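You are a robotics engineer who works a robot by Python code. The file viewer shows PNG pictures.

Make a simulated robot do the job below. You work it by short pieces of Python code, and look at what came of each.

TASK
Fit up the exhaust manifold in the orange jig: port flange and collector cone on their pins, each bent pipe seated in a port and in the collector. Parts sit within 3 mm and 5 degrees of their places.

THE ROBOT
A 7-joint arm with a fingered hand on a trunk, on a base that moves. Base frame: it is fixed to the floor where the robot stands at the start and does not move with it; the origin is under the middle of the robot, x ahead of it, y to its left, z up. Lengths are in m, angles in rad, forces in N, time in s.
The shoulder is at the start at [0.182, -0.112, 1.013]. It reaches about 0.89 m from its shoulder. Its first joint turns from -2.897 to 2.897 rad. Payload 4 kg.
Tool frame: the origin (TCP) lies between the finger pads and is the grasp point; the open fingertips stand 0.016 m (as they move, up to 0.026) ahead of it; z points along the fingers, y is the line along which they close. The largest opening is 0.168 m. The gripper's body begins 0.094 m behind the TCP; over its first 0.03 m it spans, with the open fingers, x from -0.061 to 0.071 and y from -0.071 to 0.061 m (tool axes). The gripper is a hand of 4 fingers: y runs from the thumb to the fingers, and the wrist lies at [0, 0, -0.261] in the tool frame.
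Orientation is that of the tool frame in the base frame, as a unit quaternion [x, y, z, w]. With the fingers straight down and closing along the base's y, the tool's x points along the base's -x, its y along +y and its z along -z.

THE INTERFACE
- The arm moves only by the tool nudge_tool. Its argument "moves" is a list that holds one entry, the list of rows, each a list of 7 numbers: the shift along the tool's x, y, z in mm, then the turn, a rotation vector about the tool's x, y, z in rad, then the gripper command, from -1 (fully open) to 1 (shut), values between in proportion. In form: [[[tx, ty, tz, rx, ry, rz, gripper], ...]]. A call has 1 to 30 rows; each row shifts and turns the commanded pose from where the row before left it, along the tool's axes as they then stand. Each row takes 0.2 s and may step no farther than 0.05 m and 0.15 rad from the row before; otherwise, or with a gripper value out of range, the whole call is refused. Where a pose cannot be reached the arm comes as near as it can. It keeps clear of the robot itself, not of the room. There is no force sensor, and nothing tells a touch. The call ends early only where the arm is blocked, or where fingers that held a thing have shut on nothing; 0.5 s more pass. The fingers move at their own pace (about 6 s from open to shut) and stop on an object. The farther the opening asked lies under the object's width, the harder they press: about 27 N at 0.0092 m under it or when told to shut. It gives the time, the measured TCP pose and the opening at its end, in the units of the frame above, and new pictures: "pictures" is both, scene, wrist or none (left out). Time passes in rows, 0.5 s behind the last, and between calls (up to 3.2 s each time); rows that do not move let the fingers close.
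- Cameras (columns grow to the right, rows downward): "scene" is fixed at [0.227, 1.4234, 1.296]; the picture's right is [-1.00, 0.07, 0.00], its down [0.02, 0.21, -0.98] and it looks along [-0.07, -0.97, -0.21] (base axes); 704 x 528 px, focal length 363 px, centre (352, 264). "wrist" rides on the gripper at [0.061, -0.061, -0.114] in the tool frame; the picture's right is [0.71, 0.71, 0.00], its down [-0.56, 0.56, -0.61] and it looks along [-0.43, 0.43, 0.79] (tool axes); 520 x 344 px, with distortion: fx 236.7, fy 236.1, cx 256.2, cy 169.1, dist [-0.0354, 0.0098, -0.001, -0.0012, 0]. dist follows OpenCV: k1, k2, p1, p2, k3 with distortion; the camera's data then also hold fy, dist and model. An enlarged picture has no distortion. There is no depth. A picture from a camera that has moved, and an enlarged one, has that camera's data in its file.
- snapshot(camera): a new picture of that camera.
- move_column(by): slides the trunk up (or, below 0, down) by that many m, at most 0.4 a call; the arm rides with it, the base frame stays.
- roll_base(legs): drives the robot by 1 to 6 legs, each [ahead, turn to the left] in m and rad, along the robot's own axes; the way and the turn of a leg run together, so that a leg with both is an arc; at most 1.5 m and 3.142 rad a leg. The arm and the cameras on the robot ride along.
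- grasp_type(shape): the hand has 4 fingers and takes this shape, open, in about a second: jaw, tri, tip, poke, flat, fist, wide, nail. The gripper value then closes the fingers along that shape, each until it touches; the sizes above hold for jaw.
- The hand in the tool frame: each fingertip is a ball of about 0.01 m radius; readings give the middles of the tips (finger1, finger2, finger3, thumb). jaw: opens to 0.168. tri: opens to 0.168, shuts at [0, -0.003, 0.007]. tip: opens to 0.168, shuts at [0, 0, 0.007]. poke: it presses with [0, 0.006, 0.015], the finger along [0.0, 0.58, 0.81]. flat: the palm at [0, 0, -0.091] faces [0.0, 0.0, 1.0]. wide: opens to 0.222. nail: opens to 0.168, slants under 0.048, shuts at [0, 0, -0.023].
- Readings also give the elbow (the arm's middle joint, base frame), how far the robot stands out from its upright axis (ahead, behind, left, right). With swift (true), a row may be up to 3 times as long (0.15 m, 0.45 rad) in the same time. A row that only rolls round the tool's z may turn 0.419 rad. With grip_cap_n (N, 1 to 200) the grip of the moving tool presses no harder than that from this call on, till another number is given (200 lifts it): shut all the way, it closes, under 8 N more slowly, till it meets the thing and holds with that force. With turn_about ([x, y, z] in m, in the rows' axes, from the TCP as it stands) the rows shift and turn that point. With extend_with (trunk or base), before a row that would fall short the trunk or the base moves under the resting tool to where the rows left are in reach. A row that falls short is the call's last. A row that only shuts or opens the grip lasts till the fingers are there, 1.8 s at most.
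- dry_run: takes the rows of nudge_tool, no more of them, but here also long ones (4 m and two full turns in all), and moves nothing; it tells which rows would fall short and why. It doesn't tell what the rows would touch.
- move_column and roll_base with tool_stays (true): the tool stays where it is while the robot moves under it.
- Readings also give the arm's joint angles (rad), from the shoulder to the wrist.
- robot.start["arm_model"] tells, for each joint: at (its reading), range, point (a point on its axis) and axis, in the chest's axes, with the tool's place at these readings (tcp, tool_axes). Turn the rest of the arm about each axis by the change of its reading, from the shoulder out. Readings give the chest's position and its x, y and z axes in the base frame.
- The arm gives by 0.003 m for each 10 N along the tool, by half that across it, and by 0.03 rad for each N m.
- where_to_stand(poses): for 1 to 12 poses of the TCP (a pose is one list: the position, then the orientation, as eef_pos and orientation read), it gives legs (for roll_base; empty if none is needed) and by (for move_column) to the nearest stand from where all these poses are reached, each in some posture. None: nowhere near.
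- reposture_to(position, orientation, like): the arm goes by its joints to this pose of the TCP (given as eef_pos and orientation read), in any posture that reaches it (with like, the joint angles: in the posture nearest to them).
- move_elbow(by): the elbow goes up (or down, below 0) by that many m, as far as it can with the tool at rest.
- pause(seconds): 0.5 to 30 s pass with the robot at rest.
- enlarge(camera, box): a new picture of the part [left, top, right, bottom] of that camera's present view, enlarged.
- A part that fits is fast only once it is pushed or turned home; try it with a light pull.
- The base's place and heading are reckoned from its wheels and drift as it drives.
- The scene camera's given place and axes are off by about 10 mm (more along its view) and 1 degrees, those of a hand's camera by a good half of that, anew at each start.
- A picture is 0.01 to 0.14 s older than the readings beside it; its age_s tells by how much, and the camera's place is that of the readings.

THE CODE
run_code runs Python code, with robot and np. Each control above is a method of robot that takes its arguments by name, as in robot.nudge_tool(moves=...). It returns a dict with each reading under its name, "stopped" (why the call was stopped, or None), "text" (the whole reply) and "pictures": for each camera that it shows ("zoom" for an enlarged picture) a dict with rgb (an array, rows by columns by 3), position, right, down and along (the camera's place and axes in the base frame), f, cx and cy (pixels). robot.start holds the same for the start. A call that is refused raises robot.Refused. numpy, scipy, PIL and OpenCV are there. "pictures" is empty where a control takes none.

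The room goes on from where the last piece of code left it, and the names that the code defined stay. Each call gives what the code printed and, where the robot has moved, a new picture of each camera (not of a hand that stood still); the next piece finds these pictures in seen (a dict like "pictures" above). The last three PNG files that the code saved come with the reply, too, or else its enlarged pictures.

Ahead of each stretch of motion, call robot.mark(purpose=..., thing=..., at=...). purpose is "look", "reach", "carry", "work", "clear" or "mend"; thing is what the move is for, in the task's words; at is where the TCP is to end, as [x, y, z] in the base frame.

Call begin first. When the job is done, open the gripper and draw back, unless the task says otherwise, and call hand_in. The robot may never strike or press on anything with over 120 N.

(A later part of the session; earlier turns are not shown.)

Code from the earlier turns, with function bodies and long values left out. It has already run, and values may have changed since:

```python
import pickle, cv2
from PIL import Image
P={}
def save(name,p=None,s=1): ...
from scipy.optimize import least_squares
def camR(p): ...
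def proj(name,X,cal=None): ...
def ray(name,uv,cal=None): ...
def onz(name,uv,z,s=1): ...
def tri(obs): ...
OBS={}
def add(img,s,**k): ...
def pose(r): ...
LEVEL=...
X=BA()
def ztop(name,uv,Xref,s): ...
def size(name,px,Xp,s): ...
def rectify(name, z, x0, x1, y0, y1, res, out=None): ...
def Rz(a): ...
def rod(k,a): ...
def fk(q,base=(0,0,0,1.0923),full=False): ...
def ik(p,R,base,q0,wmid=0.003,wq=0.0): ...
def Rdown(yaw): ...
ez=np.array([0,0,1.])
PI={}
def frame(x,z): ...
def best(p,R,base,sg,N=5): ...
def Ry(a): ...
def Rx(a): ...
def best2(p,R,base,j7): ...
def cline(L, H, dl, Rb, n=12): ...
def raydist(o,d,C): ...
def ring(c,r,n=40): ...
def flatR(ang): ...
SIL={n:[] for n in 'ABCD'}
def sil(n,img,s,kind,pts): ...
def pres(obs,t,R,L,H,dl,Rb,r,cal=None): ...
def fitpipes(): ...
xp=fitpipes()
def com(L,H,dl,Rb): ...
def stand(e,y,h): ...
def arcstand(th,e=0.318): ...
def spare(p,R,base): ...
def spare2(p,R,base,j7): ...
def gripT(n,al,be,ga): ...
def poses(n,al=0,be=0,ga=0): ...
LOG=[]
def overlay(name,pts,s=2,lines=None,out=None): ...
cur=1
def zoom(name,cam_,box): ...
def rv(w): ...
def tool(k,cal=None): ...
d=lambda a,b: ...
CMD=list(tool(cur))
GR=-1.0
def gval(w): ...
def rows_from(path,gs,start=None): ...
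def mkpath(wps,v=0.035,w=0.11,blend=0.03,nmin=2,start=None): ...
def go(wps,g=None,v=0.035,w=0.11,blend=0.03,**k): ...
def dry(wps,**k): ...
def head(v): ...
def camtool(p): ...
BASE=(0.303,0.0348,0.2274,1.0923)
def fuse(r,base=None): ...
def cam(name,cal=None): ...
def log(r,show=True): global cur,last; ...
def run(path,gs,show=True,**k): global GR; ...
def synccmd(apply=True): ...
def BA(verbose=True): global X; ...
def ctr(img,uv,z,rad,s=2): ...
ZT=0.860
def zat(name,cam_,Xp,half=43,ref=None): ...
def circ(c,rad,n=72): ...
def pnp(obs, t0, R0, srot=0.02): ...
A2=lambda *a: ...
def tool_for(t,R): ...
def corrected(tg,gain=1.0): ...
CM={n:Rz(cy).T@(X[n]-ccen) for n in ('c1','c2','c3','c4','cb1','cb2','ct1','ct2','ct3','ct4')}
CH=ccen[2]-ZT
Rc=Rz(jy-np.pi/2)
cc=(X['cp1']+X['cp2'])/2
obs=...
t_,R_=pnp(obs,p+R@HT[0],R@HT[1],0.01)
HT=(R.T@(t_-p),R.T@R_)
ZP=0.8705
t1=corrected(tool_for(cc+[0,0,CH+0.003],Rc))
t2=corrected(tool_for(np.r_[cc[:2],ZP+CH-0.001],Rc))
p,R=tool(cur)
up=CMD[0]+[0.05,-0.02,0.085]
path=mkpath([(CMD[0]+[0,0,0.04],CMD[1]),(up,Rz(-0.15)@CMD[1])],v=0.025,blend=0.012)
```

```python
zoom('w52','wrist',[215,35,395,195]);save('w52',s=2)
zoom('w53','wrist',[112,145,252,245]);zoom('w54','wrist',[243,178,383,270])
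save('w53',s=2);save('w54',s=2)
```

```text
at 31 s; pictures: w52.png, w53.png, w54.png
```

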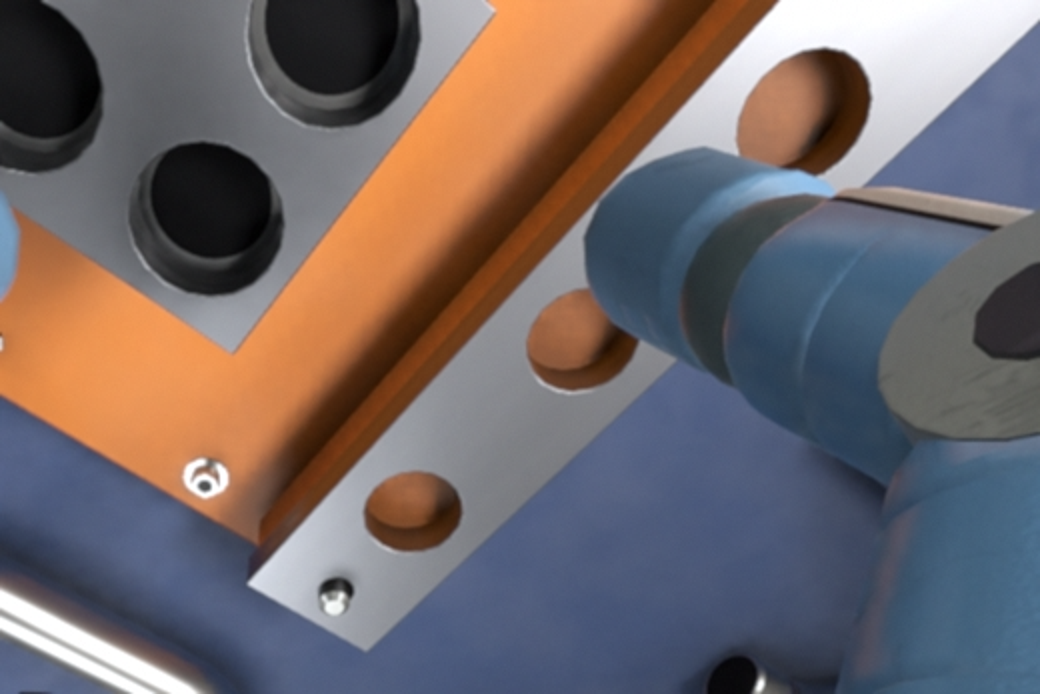

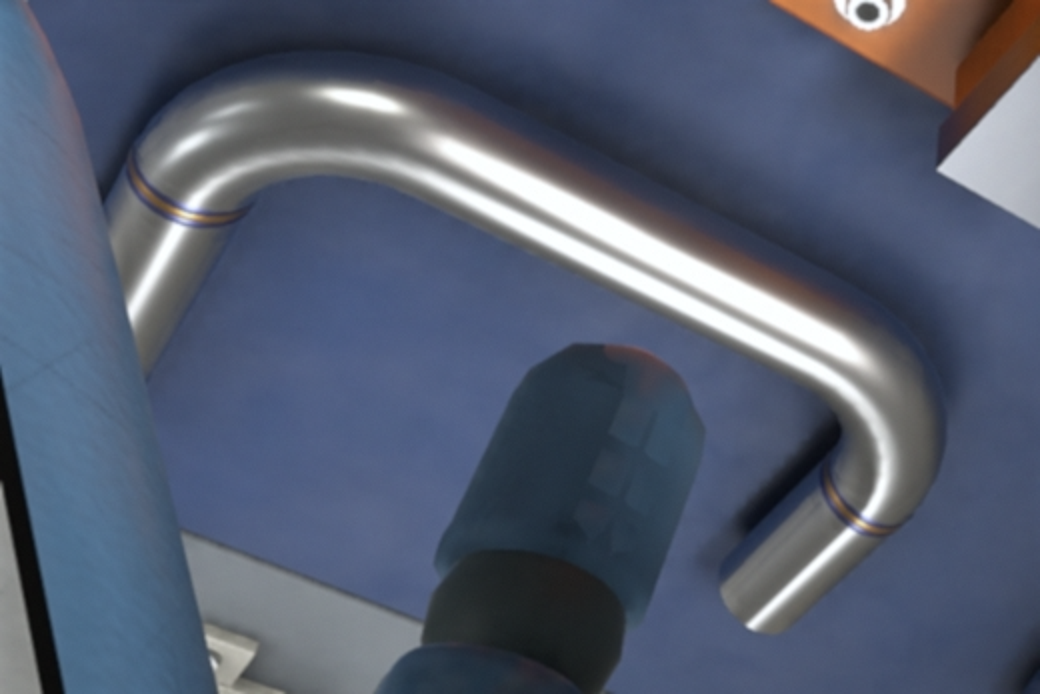

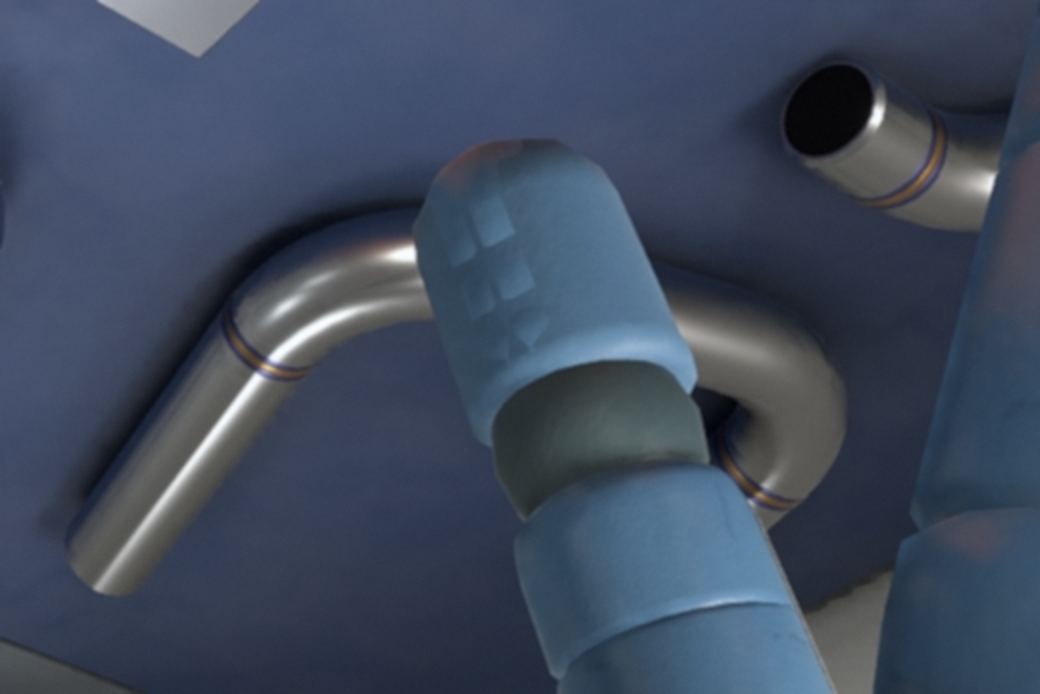

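```python
def addc(img,s,z,rad=0.015,**k):
    for n,uv in k.items(): OBS.setdefault(n,{})[img]=ctr(img,uv,z,rad,s)
addc('w51',2,0.968,hC=(293,329),hA=(741,259),hB=(560.5,522.5))
addc('w52',2,0.914,pC=(413,511),pB=(582,341),pA=(804,112))
addc('s50',1.5,0.968,hB=(690,253),hC=(811,250),hA=(669,277),hD=(794,273.5))
addc('s50',1.5,0.914,pC=(413,381.5),pB=(365.5,429.5),pA=(314,482),pD=(257,539.5))
add('w52',2,sc2=(205,486),fp1=(334,603));add('s50',1.5,fp1=(438,338),fp2=(225,548),sc4=(387,689),sc3=(682,676),sc2=(585,439),cp2=(738,526))
LEVEL+= [['hA','hB','hC','hD'],['pA','pB','pC','pD']]
X['hD']=onz('s50',OBS['hD']['s50'],0.968)
BA()
for n in 'CBAD': print(n,X['p'+n],X['h'+n],np.linalg.norm((X['p'+n]-X['h'+n])[:2]))
sil('D','w53',2,'s',[(200,76),(320,50),(450,78),(330,175),(450,215),(600,288),(750,360),(841,432),(945,430),(930,492),(850,578),(200,283),(780,505),(115,186)])
sil('D','w53',2,'r2',[(740,620),(765,633)]);sil('D','w53',2,'w1',[(150,197),(195,218)]);sil('D','w53',2,'w2',[(838,505),(868,528)])
sil('C','w54',2,'s',[(150,410),(100,485),(290,243),(390,210),(400,322),(250,438),(170,548),(846,410),(825,472),(800,320)])
sil('C','w54',2,'r1',[(82,581),(110,596)]);sil('C','w54',2,'w1',[(240,348),(275,371)]);sil('C','w54',2,'w2',[(735,470),(765,497)])
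sil('B','w54',2,'e2',[(829,109)]);sil('B','w54',2,'w2',[(938,150),(915,190)]);sil('B','w54',2,'s',[(840,190),(950,231),(910,95)])
sil('B','w11',2,'e1',[(103,63)]);sil('B','w11',2,'s',[(60,153),(10,193),(30,70)])
sil('A','w21',2,'s',[(450,61),(300,103),(215,175),(189,280),(194,400),(250,500),(420,217),(350,245),(320,350),(560,230),(590,78),(560,607),(700,627),(650,487),(750,502)])
sil('A','w21',2,'w2',[(521,115),(508,172)]);sil('A','w21',2,'r2',[(634,160)]);sil('A','w21',2,'r1',[(791,570)])
def fitpipes(x0):
    def f(x):
        return np.concatenate([pres(SIL[n],np.array([y[0],y[1],ZT+x[0]]),flatR(y[2]),y[3],y[4],x[2],x[1],x[0]) for n,y in zip('ABCD',x[3:].reshape(4,5))])*1000
    s=least_squares(f,x0,loss='soft_l1',f_scale=0.5,x_scale=0.01)
    print(np.std(s.fun),s.x[:3]);print(s.x[3:].reshape(4,5))
    x=s.x
    for n,y in zip('ABCD',x[3:].reshape(4,5)):
        for k in ('s','w1','w2','r1','r2','e1','e2'):
            o=[a for a in SIL[n] if a[1]==k]
            if o: print(' ',n,k,np.round(pres(o,np.array([y[0],y[1],ZT+x[0]]),flatR(y[2]),y[3],y[4],x[2],x[1],x[0])*1000,1))
    return s.x
xp=fitpipes(xp)
```

```text
cost 56.186716165715055 212 {'s': array([ 0.0216, -0.0014,  0.0217, -0.0132,  0.0128, -0.0161]), 'w': array([ 0.0005, -0.0024,  0.0032, -0.0102,  0.0069, -0.0106])} 
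sd [0.0026 0.0012 0.0021 0.0007 0.0017 0.0011 0.0005 0.0004 0.0004 0.0011 0.0013 0.0016] [0.0011 0.0012 0.0007]
{6: array([ 0.0001, -0.0001, -0.0012,  0.0002, -0.0002, -0.0008]), 10: array([ 0.0004,  0.    ,  0.    , -0.0004, -0.0004,  0.0005]), 12: array([-0.0002, -0.0001,  0.0008, -0.0001, -0.0003,  0.0001]), 14: array([ 0.0003,  0.0004, -0.    ,  0.0003, -0.0001,  0.    ])}
  big s2 jB 1.845479296046479
  big s2 jC 1.517996627706732
  big w11 r3 1.5339864549543087
C [ 0.7973 -0.165   0.9133] [ 0.6455 -0.1295  0.9691] 0.1559391785214999
B [ 0.7885 -0.0962  0.9132] [ 0.6851 -0.1244  0.9691] 0.10714793491571933
A [ 0.7787 -0.0258  0.9133] [ 0.6801 -0.0849  0.9691] 0.11493104226899929
D [0.7695 0.0437 0.9133] [ 0.6405 -0.0906  0.9691] 0.18625854050867743
0.5939700031989109 [0.0137 0.0414 0.0562]
[[ 1.0574  0.0412  2.9919  0.1137  0.1207]
 [ 1.0235 -0.0322 -1.4393  0.1075  0.1195]
 [ 0.9257 -0.2534  0.3845  0.1556  0.1569]
 [ 0.6726 -0.3227  0.1237  0.1854  0.1565]]
  A s [-0.3 -0.7 -1.   0.5 -0.2 -0.4 -0.3 -0.3  0.1  0.8 -0.2  0.8  0.5  0.  -0.   0.8 -0.2 -1.3 -0.1  0.2 -0.2  0.8  0.4  0.  -2.7 -0.   0.6  1.9  1.5
 -0.4  0.1]
  A w1 [0.7 0.4]
  A w2 [0.6 0.  0.  0.1]
  A r1 [0.1]
  A r2 [0.5]
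  A e1 [-0.6  0.1]
  A e2 [-0.4  0.4]
  B s [ 0.1 -1.  -0.1  0.3  0.1 -0.3 -0.3 -0.1  0.1  0.2 -0.3 -0.4 -0.6  0.3  0.8  0.1 -0.5 -0.5 -1.7]
  B w1 [0.3 0.2]
  B w2 [0.3 0.3 0.9]
  B e1 [-0.1  0.2 -0.1 -0.2]
  B e2 [ 0.  -0.3 -0.5  0.3]
  C s [ 0.   0.4  0.5  0.2  0.2  0.4  0.1 -0.4 -0.1  0.2 -1.  -1.6  0.2  0.3 -0.3  0.6  0.7 -0.2 -1.3 -0.1 -0.2 -0.  -0.2]
  C w1 [0.  0.2 0.3]
  C w2 [0.4 0.1 0.2]
  C r1 [0.4 0.  0.2]
  C r2 [0.3]
  D s [-0.3 -0.9  0.1  0.1  0.3  0.9  0.5 -1.8 -1.2 -0.4  0.6  0.4  0.4  0.1 -0.1 -0.2 -0.4  0.3 -0.3  0.4  1.4 -0.4 -0.3 -0.7]
  D w1 [0.6 0.2 0.4]
  D w2 [0.1 0. ]
  D r1 [0.2]
  D r2 [0.  0.1 0.2]
at 31 s; pictures: none, as the robot has not moved
```

```python
RP,RB,DL=0.0137,0.041,0.056;ZR=0.8996
ports={n:X['p'+n] for n in 'ABCD'};holes={n:X['h'+n] for n in 'ABCD'}
for n,y in zip('ABCD',xp[3:].reshape(4,5)):
    R=flatR(y[2]);t=np.array([y[0],y[1],ZT+RP]);H=0.120 if n in 'AB' else 0.1567;c=com(y[3],H,DL,RB)
    PI[n].update(u=R[:,0],v=R[:,1],H=H,L=y[3],t=t,R=R,cu=c[0],cv=c[1]);print(n,c)
def seat(n,h=0):
    q=PI[n];u=holes[n]-ports[n];u[2]=0;Ls=np.linalg.norm(u);u/=Ls
    t=ports[n]+u*(Ls-q['L'])/2;t[2]=ZR+q['H']+h;return t,frame(u,np.cross(u,-ez))
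def dense(n,t,R):
    q=PI[n];C=cline(q['L'],q['H'],DL,RB,20);s=np.r_[0,np.cumsum(np.linalg.norm(np.diff(C,axis=0),axis=1))];ss=np.linspace(0,s[-1],200)
    return np.stack([np.interp(ss,s,C[:,i]) for i in range(3)],1)@R.T+t
from scipy.spatial.distance import cdist
for h in (0,0.014,0.017,0.02,0.025): print(h,'B-C',cdist(dense('B',*seat('B',h)),dense('C',*seat('C'))).min()-2*RP,'A-D',cdist(dense('A',*seat('A',h)),dense('D',*seat('D'))).min()-2*RP)
def gripT(n,al,be,ga,dz=0.0):
    q=PI[n]
    g=np.array([q['cu'],0,0]) if ga==0 else np.array([RB-RB*np.sin(ga),RB-RB*np.cos(ga),0])
    T=Ry(be)@Rx(-al)@Rz(-ga);return g-T[:,2]*(0.0065+dz),T
def poses(n,al=0,be=0,ga=0,h=0,dz=0):
    q=PI[n];g,T=gripT(n,al,be,ga,dz);t,G=seat(n,h)
    return q['t']+q['R']@g,q['R']@T,t+G@g,G@T
def drypose(p,R):
    r=robot.dry_run(moves=[rows_from([(p,R)],[GR])]);return r['text'].split('fingertips')[0]
for n,al,be,ga in (('C',0.2,-0.18,0),('C',0.25,-0.15,0),('C',0.2,-0.1,0),('C',0.15,-0.15,0),('B',0.0,0,0.5),('B',0.1,0,0.5),('B',0.1,0,0.9),('A',0.12,0,0),('D',0.1,0,0)):
    pp,Rp,pq,Rq=poses(n,al,be,ga)
    s=[ik(pq+[0,0,h],Rq,BASE,np.array(q0),wmid=0.01) for q0 in ([-1.1,1.4,.7,2,1.3,0,-2],[.7,-1.5,.7,2.4,1.3,1,-1.5]) for h in (0,0.05)]
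    j7={'A':-1,'B':2.,'C':1,'D':0.5}[n]
    k=ik(pp,Rp,BASE,np.array([0,.5,.8,1.2,0,1,j7]))
    print(n,al,be,ga,[(round(float(e_),3),round(float(m),2)) for q,e_,m in s],'pick',round(k[1],3),k[0].round(2))
    if n in 'CB': print('   pick:',drypose(pp,Rp),'   place:',drypose(pq,Rq))
```

```text
A [0.0447 0.0362 0.    ]
B [0.042 0.037 0.   ]
C [0.0663 0.0466 0.    ]
D [0.0799 0.0432 0.    ]
0 B-C 0.012256478384175297 A-D 0.01279355880276492
0.014 B-C 0.009191229383440934 A-D 0.01279356439142719
0.017 B-C 0.007068962363515945 A-D 0.011370467578532634
0.02 B-C 0.005007050607061275 A-D 0.009705037691246213
0.025 B-C 0.0018302793091524647 A-D 0.00721274170559906
C 0.2 -0.18 0 [(0.001, 0.07), (0.001, 0.05), (0.001, 0.0), (0.001, 0.05)] pick 0.0 [ 0.5  -0.05  1.11  0.77  0.79  1.19  0.2 ]
   pick: every row is in reach
    place: every row is in reach

C 0.25 -0.15 0 [(0.001, 0.09), (0.001, 0.06), (0.001, 0.0), (0.001, 0.06)] pick 0.0 [0.45 0.03 0.97 1.03 0.59 1.03 0.39]
   pick: every row is in reach
    place: every row is in reach

C 0.2 -0.1 0 [(0.001, 0.02), (0.003, 0.0), (0.001, 0.02), (0.003, 0.0)] pick 0.0 [0.49 0.03 0.93 1.08 0.44 1.04 0.49]
   pick: every row is in reach
    place: every row is in reach

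C 0.15 -0.15 0 [(0.001, 0.01), (0.002, 0.0), (0.001, 0.01), (0.002, 0.0)] pick 0.0 [ 0.53 -0.04  1.08  0.8   0.65  1.22  0.3 ]
   pick: every row is in reach
    place: every row is in reach

B 0.0 0 0.5 [(0.003, 0.0), (0.001, 0.0), (0.001, 0.04), (0.014, 0.0)] pick 0.0 [-0.02  0.53  0.98  0.94 -0.    1.21  2.23]
   pick: every row is in reach
    place: every row is in reach

B 0.1 0 0.5 [(0.001, 0.06), (0.001, 0.08), (0.001, 0.05), (0.01, 0.0)] pick 0.0 [0.13 0.29 1.09 0.75 0.18 1.39 2.14]
   pick: every row is in reach
    place: every row is in reach

B 0.1 0 0.9 [(0.001, 0.04), (0.001, 0.06), (0.001, 0.07), (0.001, 0.0)] pick 0.0 [0.16 0.24 0.98 0.95 0.11 1.3  1.83]
   pick: every row is in reach
    place: every row is in reach

A 0.12 0 0 [(0.001, 0.12), (0.001, 0.17), (0.001, 0.08), (0.013, 0.0)] pick 0.0 [ 0.42 -0.16  0.82  1.25 -0.24  1.04 -1.25]
D 0.1 0 0 [(0.001, 0.16), (0.001, 0.19), (0.009, 0.0), (0.049, 0.0)] pick 0.0 [0.28 0.91 0.5  1.81 0.06 0.75 0.44]
at 31 s; pictures: scene, wrist
```

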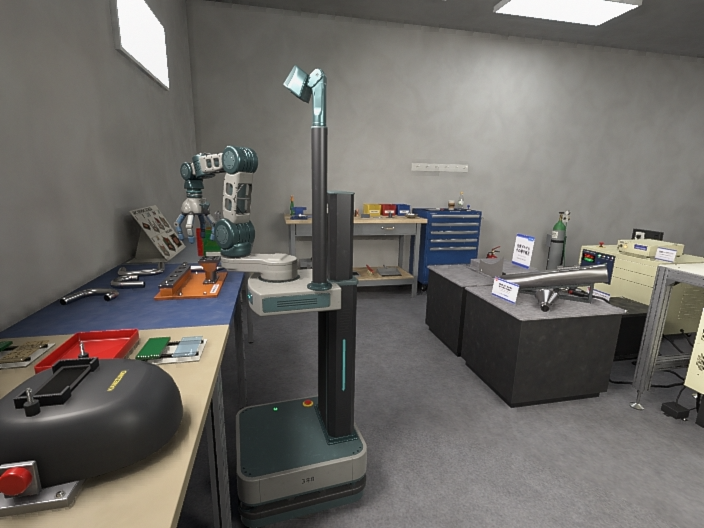

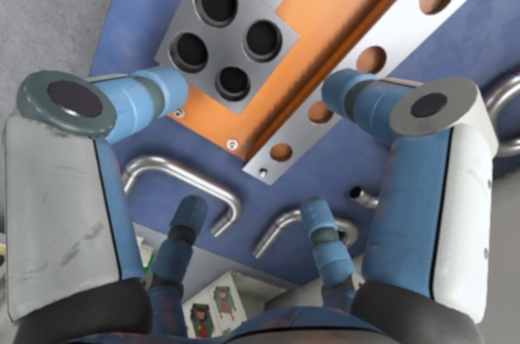

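```python
for al,be in ((0,0),(0.1,0),(0.1,-0.1),(0.15,-0.1),(0.2,0),(0.2,-0.05)):
    pp,Rp,pq,Rq=poses('C',al,be,0)
    print(al,be,drypose(pq,Rq),ik(pq,Rq,BASE,np.array([-1.1,1.4,.7,2,1.3,0,-2]))[1:])
```

```text
0 0 would fall short: row 1 (row 1: joint 5 at its end (1 is at the shoulder); short by 0.015 m and 1.012 rad; no clear posture reaches the last pose from here; it does with the base 0.1 m ahead and 0.0 to the left; it does with the tool turned by [0.262, -0.052, 0.0] rad about the base axes; with extend_with the robot looks for a place from which the rows are in reach)
 (np.float64(0.05491337191215203), np.float64(2.220446049250313e-16))
0.1 0 would fall short: row 1 (row 1: joint 5 at its end (1 is at the shoulder); short by 0.013 m and 0.82 rad; no clear posture reaches the last pose from here; it does with the base 0.1 m ahead and 0.0 to the left; it does with the tool turned by [0.262, -0.052, 0.0] rad about the base axes; with extend_with the robot looks for a place from which the rows are in reach)
 (np.float64(0.032597854151715726), np.float64(2.220446049250313e-16))
0.1 -0.1 would fall short: row 1 (row 1: joint 5 at its end (1 is at the shoulder); short by 0.006 m and 0.367 rad; no clear posture reaches the last pose from here; it does with the base 0.1 m ahead and 0.0 to the left; it does with the tool turned by [0.262, -0.035, 0.0] rad about the base axes; with extend_with the robot looks for a place from which the rows are in reach)
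 (np.float64(0.01645316255599686), np.float64(2.220446049250313e-16))
0.15 -0.1 would fall short: row 1 (row 1: joint 5 at its end (1 is at the shoulder); short by 0.002 m and 0.14 rad; no clear posture reaches the last pose from here; it does with the base 0.1 m ahead and 0.0 to the left; it does with the tool turned by [0.262, -0.035, 0.0] rad about the base axes; with extend_with the robot looks for a place from which the rows are in reach)
 (np.float64(0.005355305891930679), np.float64(2.220446049250313e-16))
0.2 0 would fall short: row 1 (row 1: joint 5 at its end (1 is at the shoulder); short by 0.008 m and 0.419 rad; no clear posture reaches the last pose from here; it does with the base 0.1 m ahead and 0.0 to the left; it does with the tool turned by [0.262, -0.052, 0.0] rad about the base axes; with extend_with the robot looks for a place from which the rows are in reach)
 (np.float64(0.011574937667844825), np.float64(2.220446049250313e-16))
0.2 -0.05 would fall short: row 1 (row 1: joint 5 at its end (1 is at the shoulder); short by 0.002 m and 0.105 rad; no clear posture reaches the last pose from here; it does with the base 0.1 m ahead and 0.0 to the left; it does with the tool turned by [0.262, -0.052, 0.0] rad about the base axes; with extend_with the robot looks for a place from which the rows are in reach)
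 (np.float64(0.0030536684082966593), np.float64(2.220446049250313e-16))
at 31 s; pictures: scene, wrist
```

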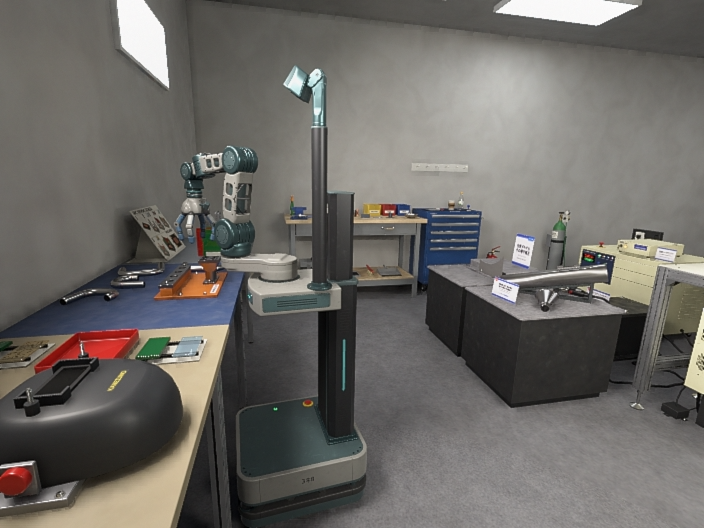

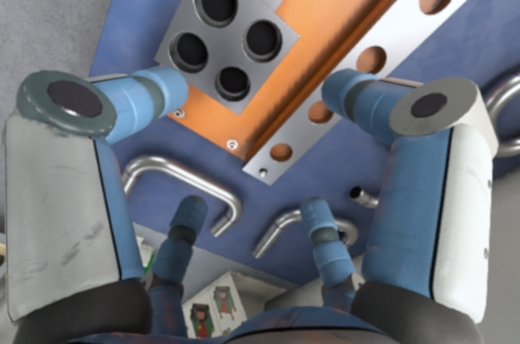

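```python
GP={'C':(0.2,-0.16,0)}
pp,Rp,pq,Rq=poses('C',*GP['C'],dz=0.001)
robot.mark(purpose='reach',thing='bent pipe (right outer)',at=[float(v) for v in pp])
log(robot.grasp_type(shape='tip'));GR=-1.0
synccmd()
hov=(pp+[-0.005,0,0.055],Rp)
wps=[(np.array([0.90,-0.2,1.01]),Rz(0.15)@Rp),hov]
dry(wps+[(pp,Rp)])
```

```text
stn 15 stopped None t=32.4 eef_pos=[0.711, -0.1265, 1.0547] orientation=[0.715, 0.699, 0.005, 0.003] width=0.1663 fingertips=[[0.1183, -0.0005, -0.0075], [-0.0002, 0.093, 0.0074], [-0.1181, -0.0005, -0.0078], [0.0006, -0.0932, 0.0069]] joint angles=[0.391, 0.524, -0.33, 2.155, -0.026, 1.309, -0.639] chest position=[0.3027, 0.034, 1.0919] trunk travel left (down, up)=[-0.577, 0.013]
  true cmd - mine [-0.0624  0.1853 -0.056 ] [ 0.001   0.0021 -0.0008] rms 0.0003867838787286103 32
16 every row is in reach
fingertips at the last pose, as now bent (base frame): [[1.097, -0.182, 0.87], [1.024, -0.313, 0.893], [0.88, -0.269, 0.908], [0.951, -0.146, 0.856]]
at 32 s; pictures: scene, wrist
```

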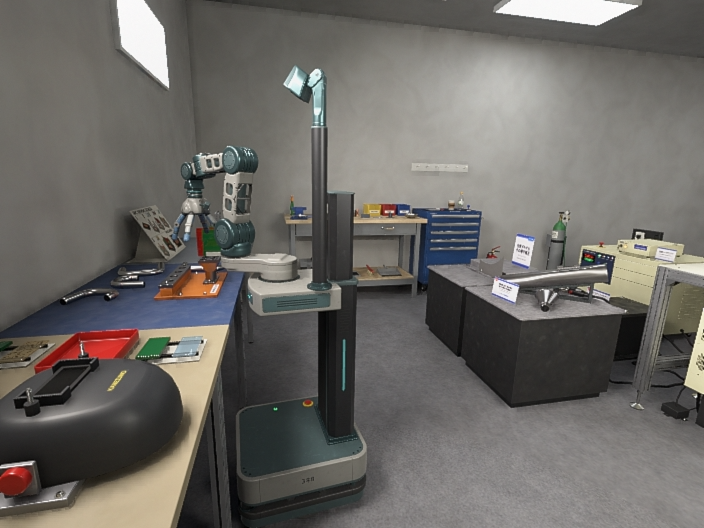

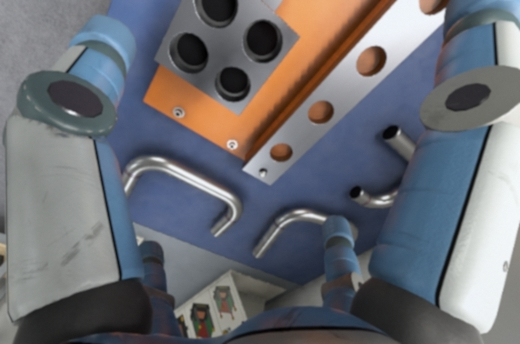

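```python
GP={'C':(0.215,-0.145,0)}
pp,Rp,pq,Rq=poses('C',*GP['C'],dz=0.001)
hov=(pp+[-0.005,0,0.05],Rp)
wps=[(np.array([0.90,-0.2,1.01]),Rz(0.15)@Rp),hov]
go(wps,g=gval(0.042),w=0.12)
def pipelines(n,t=None,R=None,img=None):
    q=PI[n];t=q['t'] if t is None else t;R=q['R'] if R is None else R
    C=dense(n,t,R);T=np.gradient(C,axis=0);o,_=cam(img);V=C-o
    T/=np.linalg.norm(T,axis=1)[:,None];Vp=V-(V*T).sum(1)[:,None]*T;D=np.linalg.norm(Vp,axis=1)[:,None];Vp/=D
    N=np.cross(T,Vp);s=np.clip(RP/D,0,1);c=np.sqrt(1-s*s)
    return [C+RP*(c*N-s*Vp),C+RP*(-c*N-s*Vp)]+[ring(c_,r_)@R.T+t for c_,r_ in (([0,q['H'],0],RP-.0015),([q['L'],q['H']-DL,0],RP-.0015))]
zoom('w60','wrist',[0,0,520,344]);overlay('w60',{},lines=pipelines('C',img='w60')+pipelines('D',img='w60')+pipelines('B',img='w60'))
zat('s60','scene',pp+[0,0,0.05],48);save('s60',s=1.5)
```

```text
stn 16 stopped None t=35.7 eef_pos=[0.9816, -0.2256, 0.9306] orientation=[0.972, 0.197, -0.047, 0.118] width=0.042 fingertips=[[0.1239, 0.0, -0.0128], [0.0, 0.0301, 0.007], [-0.1237, 0.0002, -0.0134], [-0.0004, -0.0297, 0.0058]] joint angles=[0.4, 0.093, 0.96, 0.86, 0.775, 1.203, 0.166] chest position=[0.3027, 0.0341, 1.0919] trunk travel left (down, up)=[-0.577, 0.013]
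  fused-cmd [-0.3282  0.0752 -0.4345] [ 0.0029 -0.0045 -0.0026] read-fused [-0.6204  0.9923  0.0841]
at 36 s; pictures: scene, wrist, w60.png, s60.png
```

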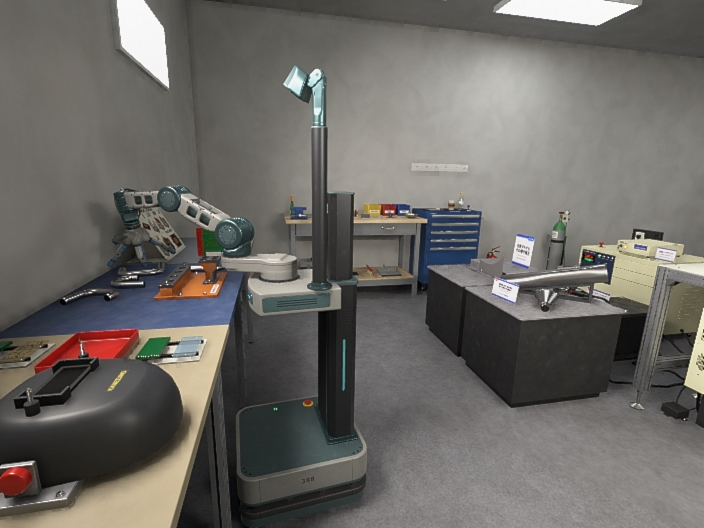

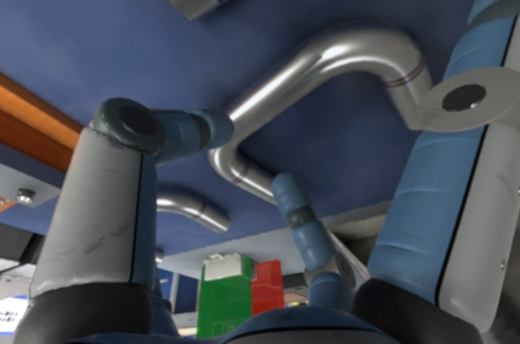

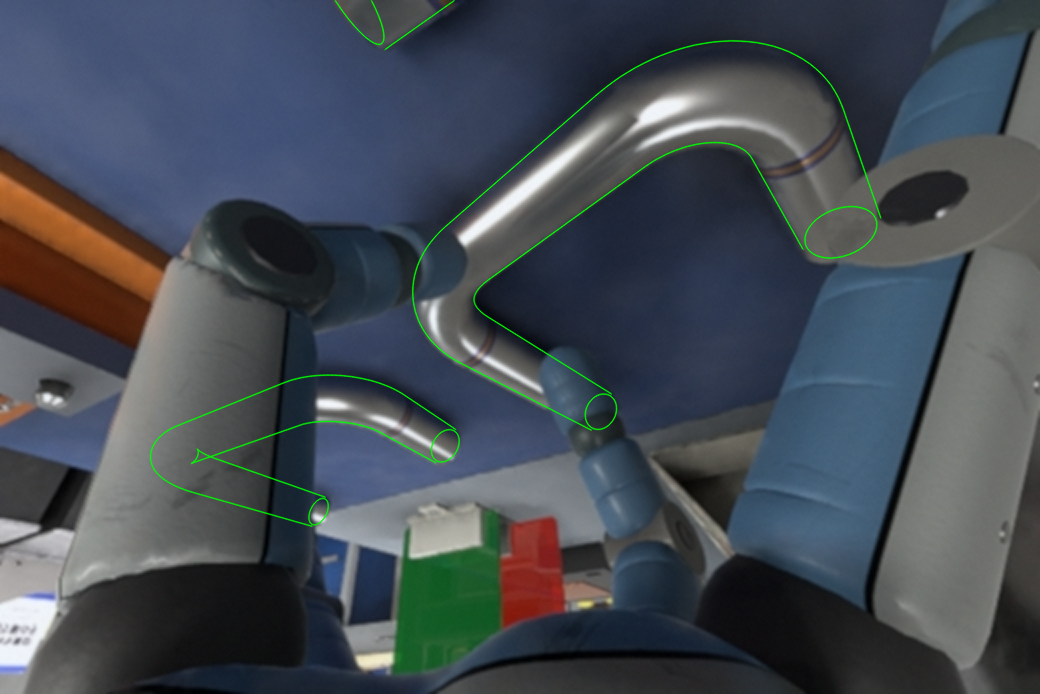

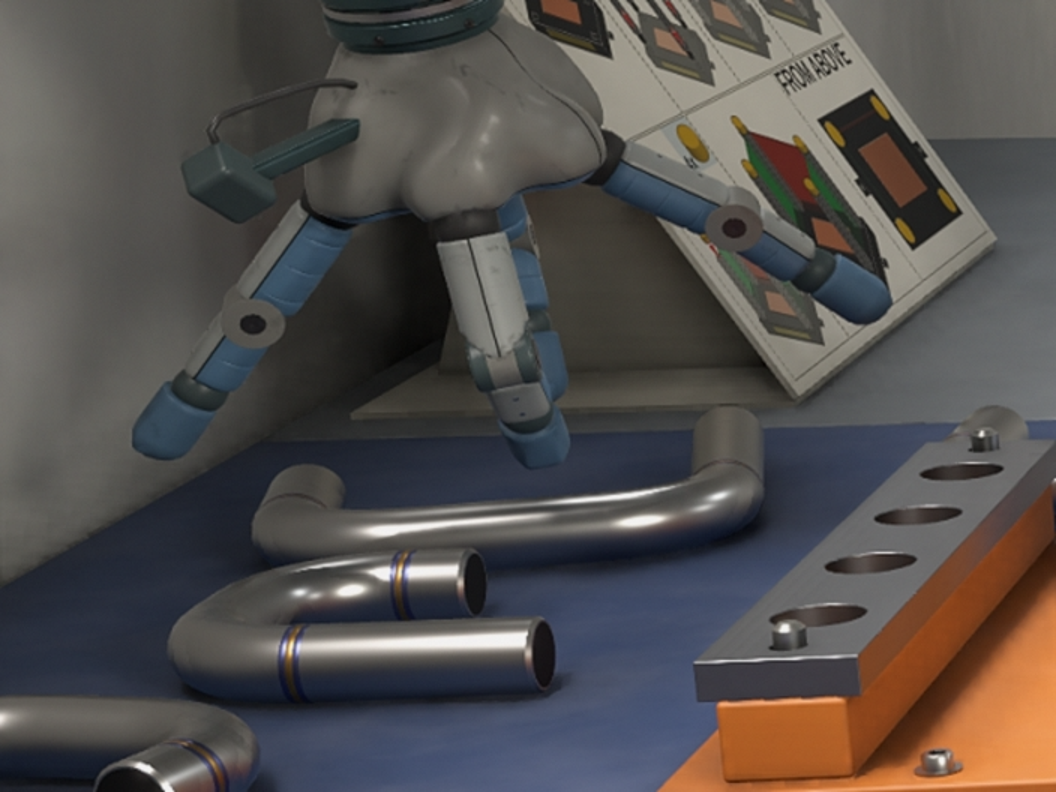

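```python
from scipy.ndimage import map_coordinates,gaussian_filter
def rec(k): return [l for l in LOG if l.get('stn')==k][0]
def handcaps(ft):
    caps=[]
    for t in np.array(ft):
        e=t*[1,1,0];rho=np.linalg.norm(e);e/=rho;b=np.array([0.045,-0.0885]);q=np.array([rho,t[2]])-b;D=min(np.linalg.norm(q),0.1099);q/=np.linalg.norm(q)
        k=b+q*D/2+np.array([q[1],-q[0]])*np.sqrt(0.055**2-D*D/4)
        B=e*b[0]+ez*b[1];K=e*k[0]+ez*k[1];caps+=[(B,K,0.0125),(K,t,0.0115)]
    caps.append((np.array([0,0,-.125]),np.array([0,0,-.125]),0.06));caps.append((np.array([0,0,-.15]),np.array([0,0,-.28]),0.04))
    return caps
def occluded(img,pts,extra=(),pad=0.004):
    o,_=cam(img);k=P[img]['stn'];p,R=tool(k);S=[]
    for a,b,r_ in handcaps(rec(k)['fingertips'])[:(8 if img[0]=='w' else 10)]:
        S+=[np.r_[p+R@(a+(b-a)*s),r_+pad] for s in np.linspace(0,1,9)]
    for E in extra: S+=list(np.c_[E[::3],np.full(len(E[::3]),RP+0.002)])
    S=np.array(S);V=pts-o;D=np.linalg.norm(V,axis=1);V=V/D[:,None];W=S[:,:3]-o;tt=V@W.T
    dist=np.sqrt(np.maximum((W*W).sum(1)[None]-tt*tt,0))
    return ((dist<S[:,3][None])&(tt>0)&(tt<D[:,None]+0.01)).any(1)
def edges(img,n,t,R,rng_m,extra=(),thr=3.0):
    p=P[img]
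    if 'sm' not in p: p['sm']=np.stack([gaussian_filter(np.sqrt(p['rgb'][...,c]*255.0),1.0) for c in range(3)])
    L=pipelines(n,t,R,img);C=dense(n,t,R);out=[];H,W=p['rgb'].shape[:2];o,Rc=cam(img);q=PI[n]
    sets=[('s',L[0][3:-3:2],C[3:-3:2],L[0][4:-2:2]),('s',L[1][3:-3:2],C[3:-3:2],L[1][4:-2:2])]
    for kind,c in (('r1',[0,q['H']-.002,0]),('r2',[q['L'],q['H']-DL-.002,0])):
        G=ring(c,RP,48)@R.T+t;cw=R@c+t;V=cw-o
        if V@R[:,1]>0: m=((G[:-1]-cw)@V)<-0.5*RP*np.linalg.norm(V-(V@R[:,1])*R[:,1])
        else: m=((G[:-1]-cw)@V)>0.5*RP*np.linalg.norm(V-(V@R[:,1])*R[:,1])
        sets.append((kind,G[:-1][m],G[:-1][m]-R[:,1]*0.005,G[1:][m]))
    for kind,A,Cc,A2_ in sets:
        if len(A)==0: continue
        ok=~occluded(img,A,extra)&(((A-o)@Rc[:,2])>0.02)
        uv=proj(img,A);tn=proj(img,A2_)-uv;nn=np.c_[-tn[:,1],tn[:,0]];nn/=np.linalg.norm(nn,axis=1)[:,None]+1e-12
        for i in np.where(ok)[0]:
            w=max(3,rng_m*p['f']/((A[i]-o)@Rc[:,2]))
            if not(w<uv[i,0]<W-w and w<uv[i,1]<H-w): continue
            if kind=='s' and raydist(*ray(img,uv[i]),C)<RP-0.0005: continue
            s=np.arange(-w,w,0.25);pts=uv[i]-0.5+s[:,None]*nn[i];tv=np.array([nn[i,1],-nn[i,0]])
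            v=np.mean([[map_coordinates(p['sm'][c],(pts+tv*j)[:,::-1].T,order=1,mode='nearest') for c in range(3)] for j in(-1.5,0,1.5)],0)
            g=np.linalg.norm(np.gradient(gaussian_filter(v,(0,2)),axis=1),axis=0)*4;j=(g*np.exp(-0.5*(s/w)**2)).argmax()
            if g[j]>thr and 2<j<len(s)-3: out.append((img,kind,pts[j]+0.5))
    return out
def fitpipe(n,imgs,t,R,man=(),sig=(.003,.003,.003,.05,.05,.05),rngs=(0.004,0.002,0.0012),extra=(),piv=None,show=True):
    q=PI[n];x=np.zeros(6);piv=np.array([q['cu'],0,0]) if piv is None else piv
    def ps(x): R2=R@rv(x[3:]);return t+R@(piv+x[:3])-R2@piv,R2
    def solve(obs,x): return least_squares(lambda x:np.r_[pres(obs,*ps(x),q['L'],q['H'],DL,RB,RP)/0.0005,x/np.array(sig)],x,loss='cauchy' if len(obs)>len(man) else 'soft_l1',x_scale=0.01,max_nfev=25)
    if len(man): s=solve(list(man),x);x=s.x;obs=list(man)
    for rg in rngs:
        obs=list(man)*2+sum([edges(i,n,*ps(x),rg,extra) for i in imgs],[])
        s=solve(obs,x);x=s.x
    sd=np.sqrt(np.diag(np.linalg.inv(s.jac.T@s.jac)))
    print('fit',n,x,'sd',sd,'n',len(obs),'med',np.median(abs(s.fun[:-6]))*0.5,{k:sum(o[1]==k for o in obs) for k in('r1','r2')})
    if show:
        for i in imgs:
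            s_=2 if i[0]=='w' else 1.5
            overlay(i,{},s=s_,lines=pipelines(n,*ps(x),i));im=np.array(Image.open(i+'.png'))
            for a,k,uv in obs:
                if a==i: cv2.circle(im,tuple(int(v) for v in uv*s_),2,(255,0,0),-1)
            Image.fromarray(im).save(i+'.png')
    return ps(x)
zoom('w61','wrist',[195,10,445,215])
tC,RC=fitpipe('C',['w61'],PI['C']['t'],PI['C']['R'],sig=(.003,.003,.0002,.001,.001,.03));print(tC,PI['C']['t'])
```

```text
fit C [-0.0015  0.0003  0.0001 -0.0002  0.0003 -0.0062] sd [0.0003 0.0002 0.0002 0.0011 0.0011 0.0042] n 132 med 0.2814340984400362 {'r1': 0, 'r2': 0}
[ 0.9246 -0.2546  0.8736] [ 0.9257 -0.2534  0.8737]
at 36 s; pictures: w61.png
```

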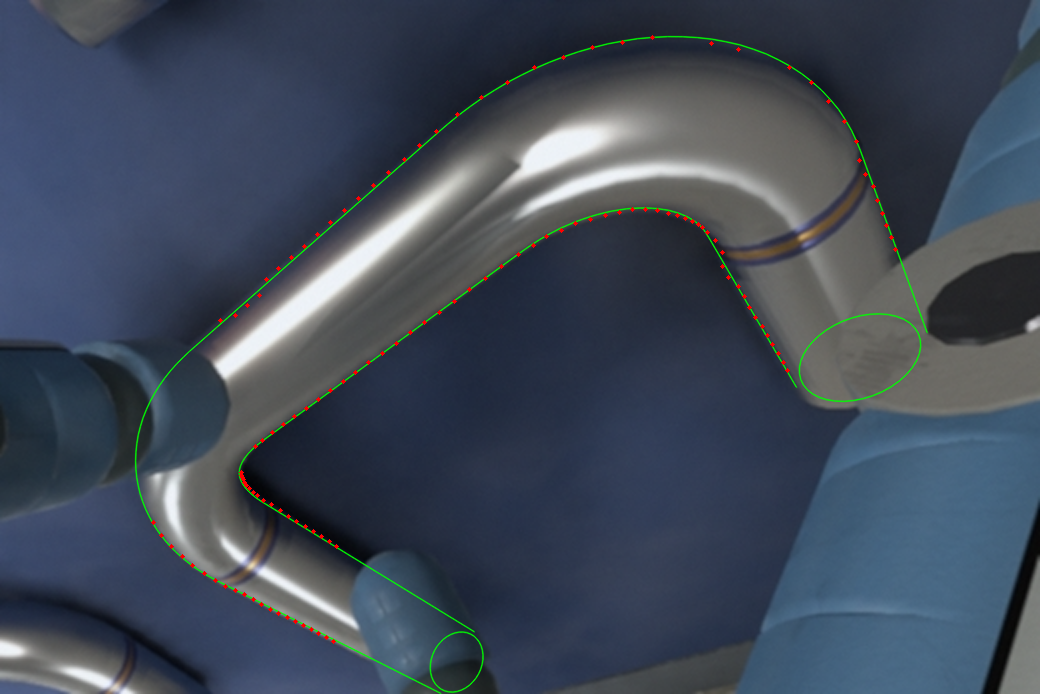

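```python
PI['C'].update(t=tC,R=RC)
GP={'C':(0.21,-0.155,0)}
pp,Rp,pq,Rq=poses('C',*GP['C'],dz=0.001)
print(pp+np.array(last['fingertips'])@Rp.T)
tg=corrected((pp,Rp),0.5)
dry([tg])
go([tg],v=0.018)
p,R=tool(cur);print((p-pp)*1000,p+np.array(last['fingertips'])@R.T)
zoom('w62','wrist',[120,30,450,260]);overlay('w62',{},lines=pipelines('C',img='w62'))
zat('s62','scene',pp+[0,0,0.02],44);save('s62',s=1.5)
```

```text
[[ 1.1003 -0.1777  0.8741]
 [ 0.998  -0.2561  0.8803]
 [ 0.8742 -0.2708  0.9129]
 [ 0.9736 -0.2026  0.8692]]
3 every row is in reach
fingertips at the last pose, as now bent (base frame): [[1.101, -0.178, 0.875], [0.998, -0.257, 0.881], [0.874, -0.271, 0.913], [0.974, -0.203, 0.869]]
stn 17 stopped None t=37.0 eef_pos=[0.9847, -0.2258, 0.8832] orientation=[0.971, 0.202, -0.053, 0.114] width=0.0427 fingertips=[[0.1239, 0.0, -0.0128], [0.0, 0.0301, 0.007], [-0.1237, 0.0002, -0.0134], [-0.0001, -0.0287, 0.0062]] joint angles=[0.353, 0.173, 1.025, 0.911, 0.606, 1.117, 0.302] chest position=[0.3024, 0.0371, 1.0932] trunk travel left (down, up)=[-0.577, 0.013]
  fused-cmd [-0.3324  0.8701  0.7072] [ 0.0091 -0.0031  0.0024] read-fused [-1.4312  0.8461  1.4556]
[-0.1683  0.8325  0.9244] [[ 1.0999 -0.1764  0.8755]
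 [ 0.9979 -0.2552  0.881 ]
 [ 0.8741 -0.2707  0.9134]
 [ 0.974  -0.2026  0.87  ]]
at 37 s; pictures: scene, wrist, w62.png, s62.png
```

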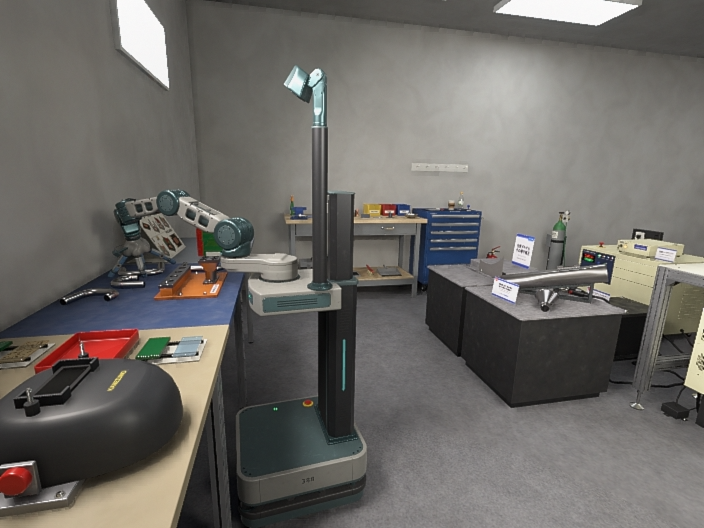

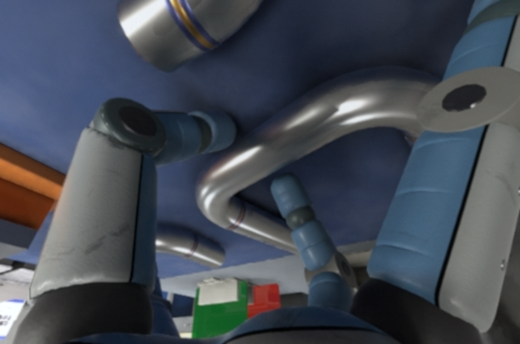

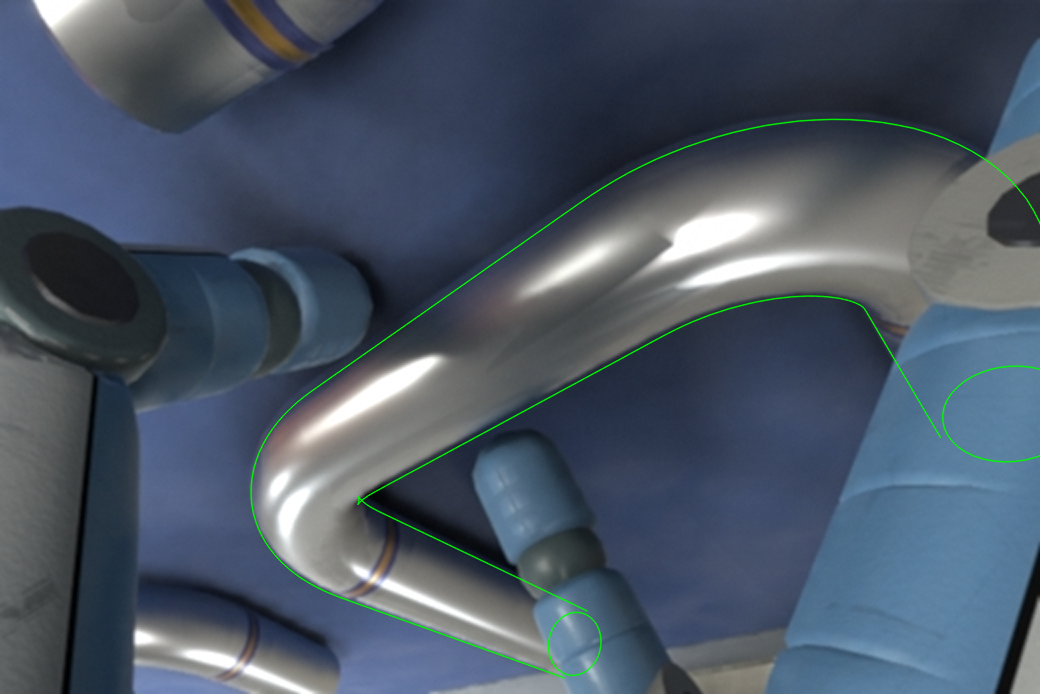

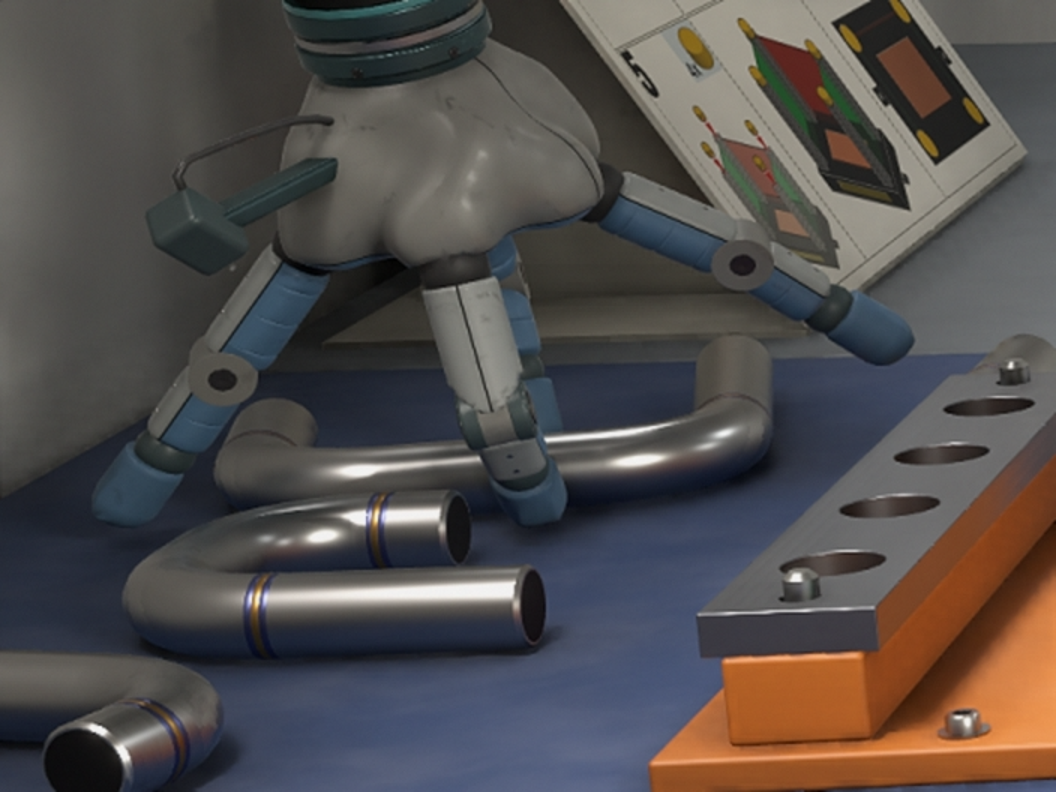

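```python
run([tuple(CMD)],[1.0])
p,R=tool(cur);HT=(R.T@(PI['C']['t']-p),R.T@PI['C']['R'])
robot.mark(purpose='carry',thing='bent pipe (right outer)',at=[float(v) for v in pq])
go([(CMD[0]+[-0.002,0,0.015],CMD[1])],v=0.006)
def held(): p,R=tool(cur);return p+R@HT[0],R@HT[1]
zoom('w63','wrist',[120,30,450,260]);overlay('w63',{},lines=pipelines('C',*held(),'w63'))
zat('s63','scene',pp+[0,0,0.02],44);overlay('s63',{},s=1.5,lines=pipelines('C',*held(),'s63'))
```

```text
stn 18 stopped None t=38.6 eef_pos=[0.987, -0.2258, 0.8797] orientation=[0.971, 0.202, -0.053, 0.117] width=0.0265 fingertips=[[0.1137, -0.0001, -0.0047], [-0.0005, 0.0189, 0.0059], [-0.1145, 0.0005, -0.0062], [0.0005, -0.021, 0.005]] joint angles=[0.349, 0.176, 1.025, 0.916, 0.6, 1.107, 0.311] chest position=[0.3029, 0.0371, 1.093] trunk travel left (down, up)=[-0.577, 0.013]
  fused-cmd [ 1.2479  1.1821 -0.9609] [ 0.0043 -0.0067  0.0025] read-fused [-0.7115  0.5341 -0.3762]
stn 19 stopped None t=40.0 eef_pos=[0.9852, -0.2271, 0.8948] orientation=[0.971, 0.202, -0.055, 0.116] width=0.0264 fingertips=[[0.109, 0.0005, 0.0002], [-0.0004, 0.0199, 0.0057], [-0.0975, 0.0009, 0.0054], [0.0008, -0.0193, 0.0055]] joint angles=[0.363, 0.152, 1.005, 0.904, 0.654, 1.138, 0.262] chest position=[0.3035, 0.0342, 1.0931] trunk travel left (down, up)=[-0.577, 0.013]
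  fused-cmd [ 0.341   0.7717 -1.4494] [ 0.004  -0.0011  0.0026] read-fused [ 0.3954 -0.3554  0.2122]
at 40 s; pictures: scene, wrist, w63.png, s63.png
```

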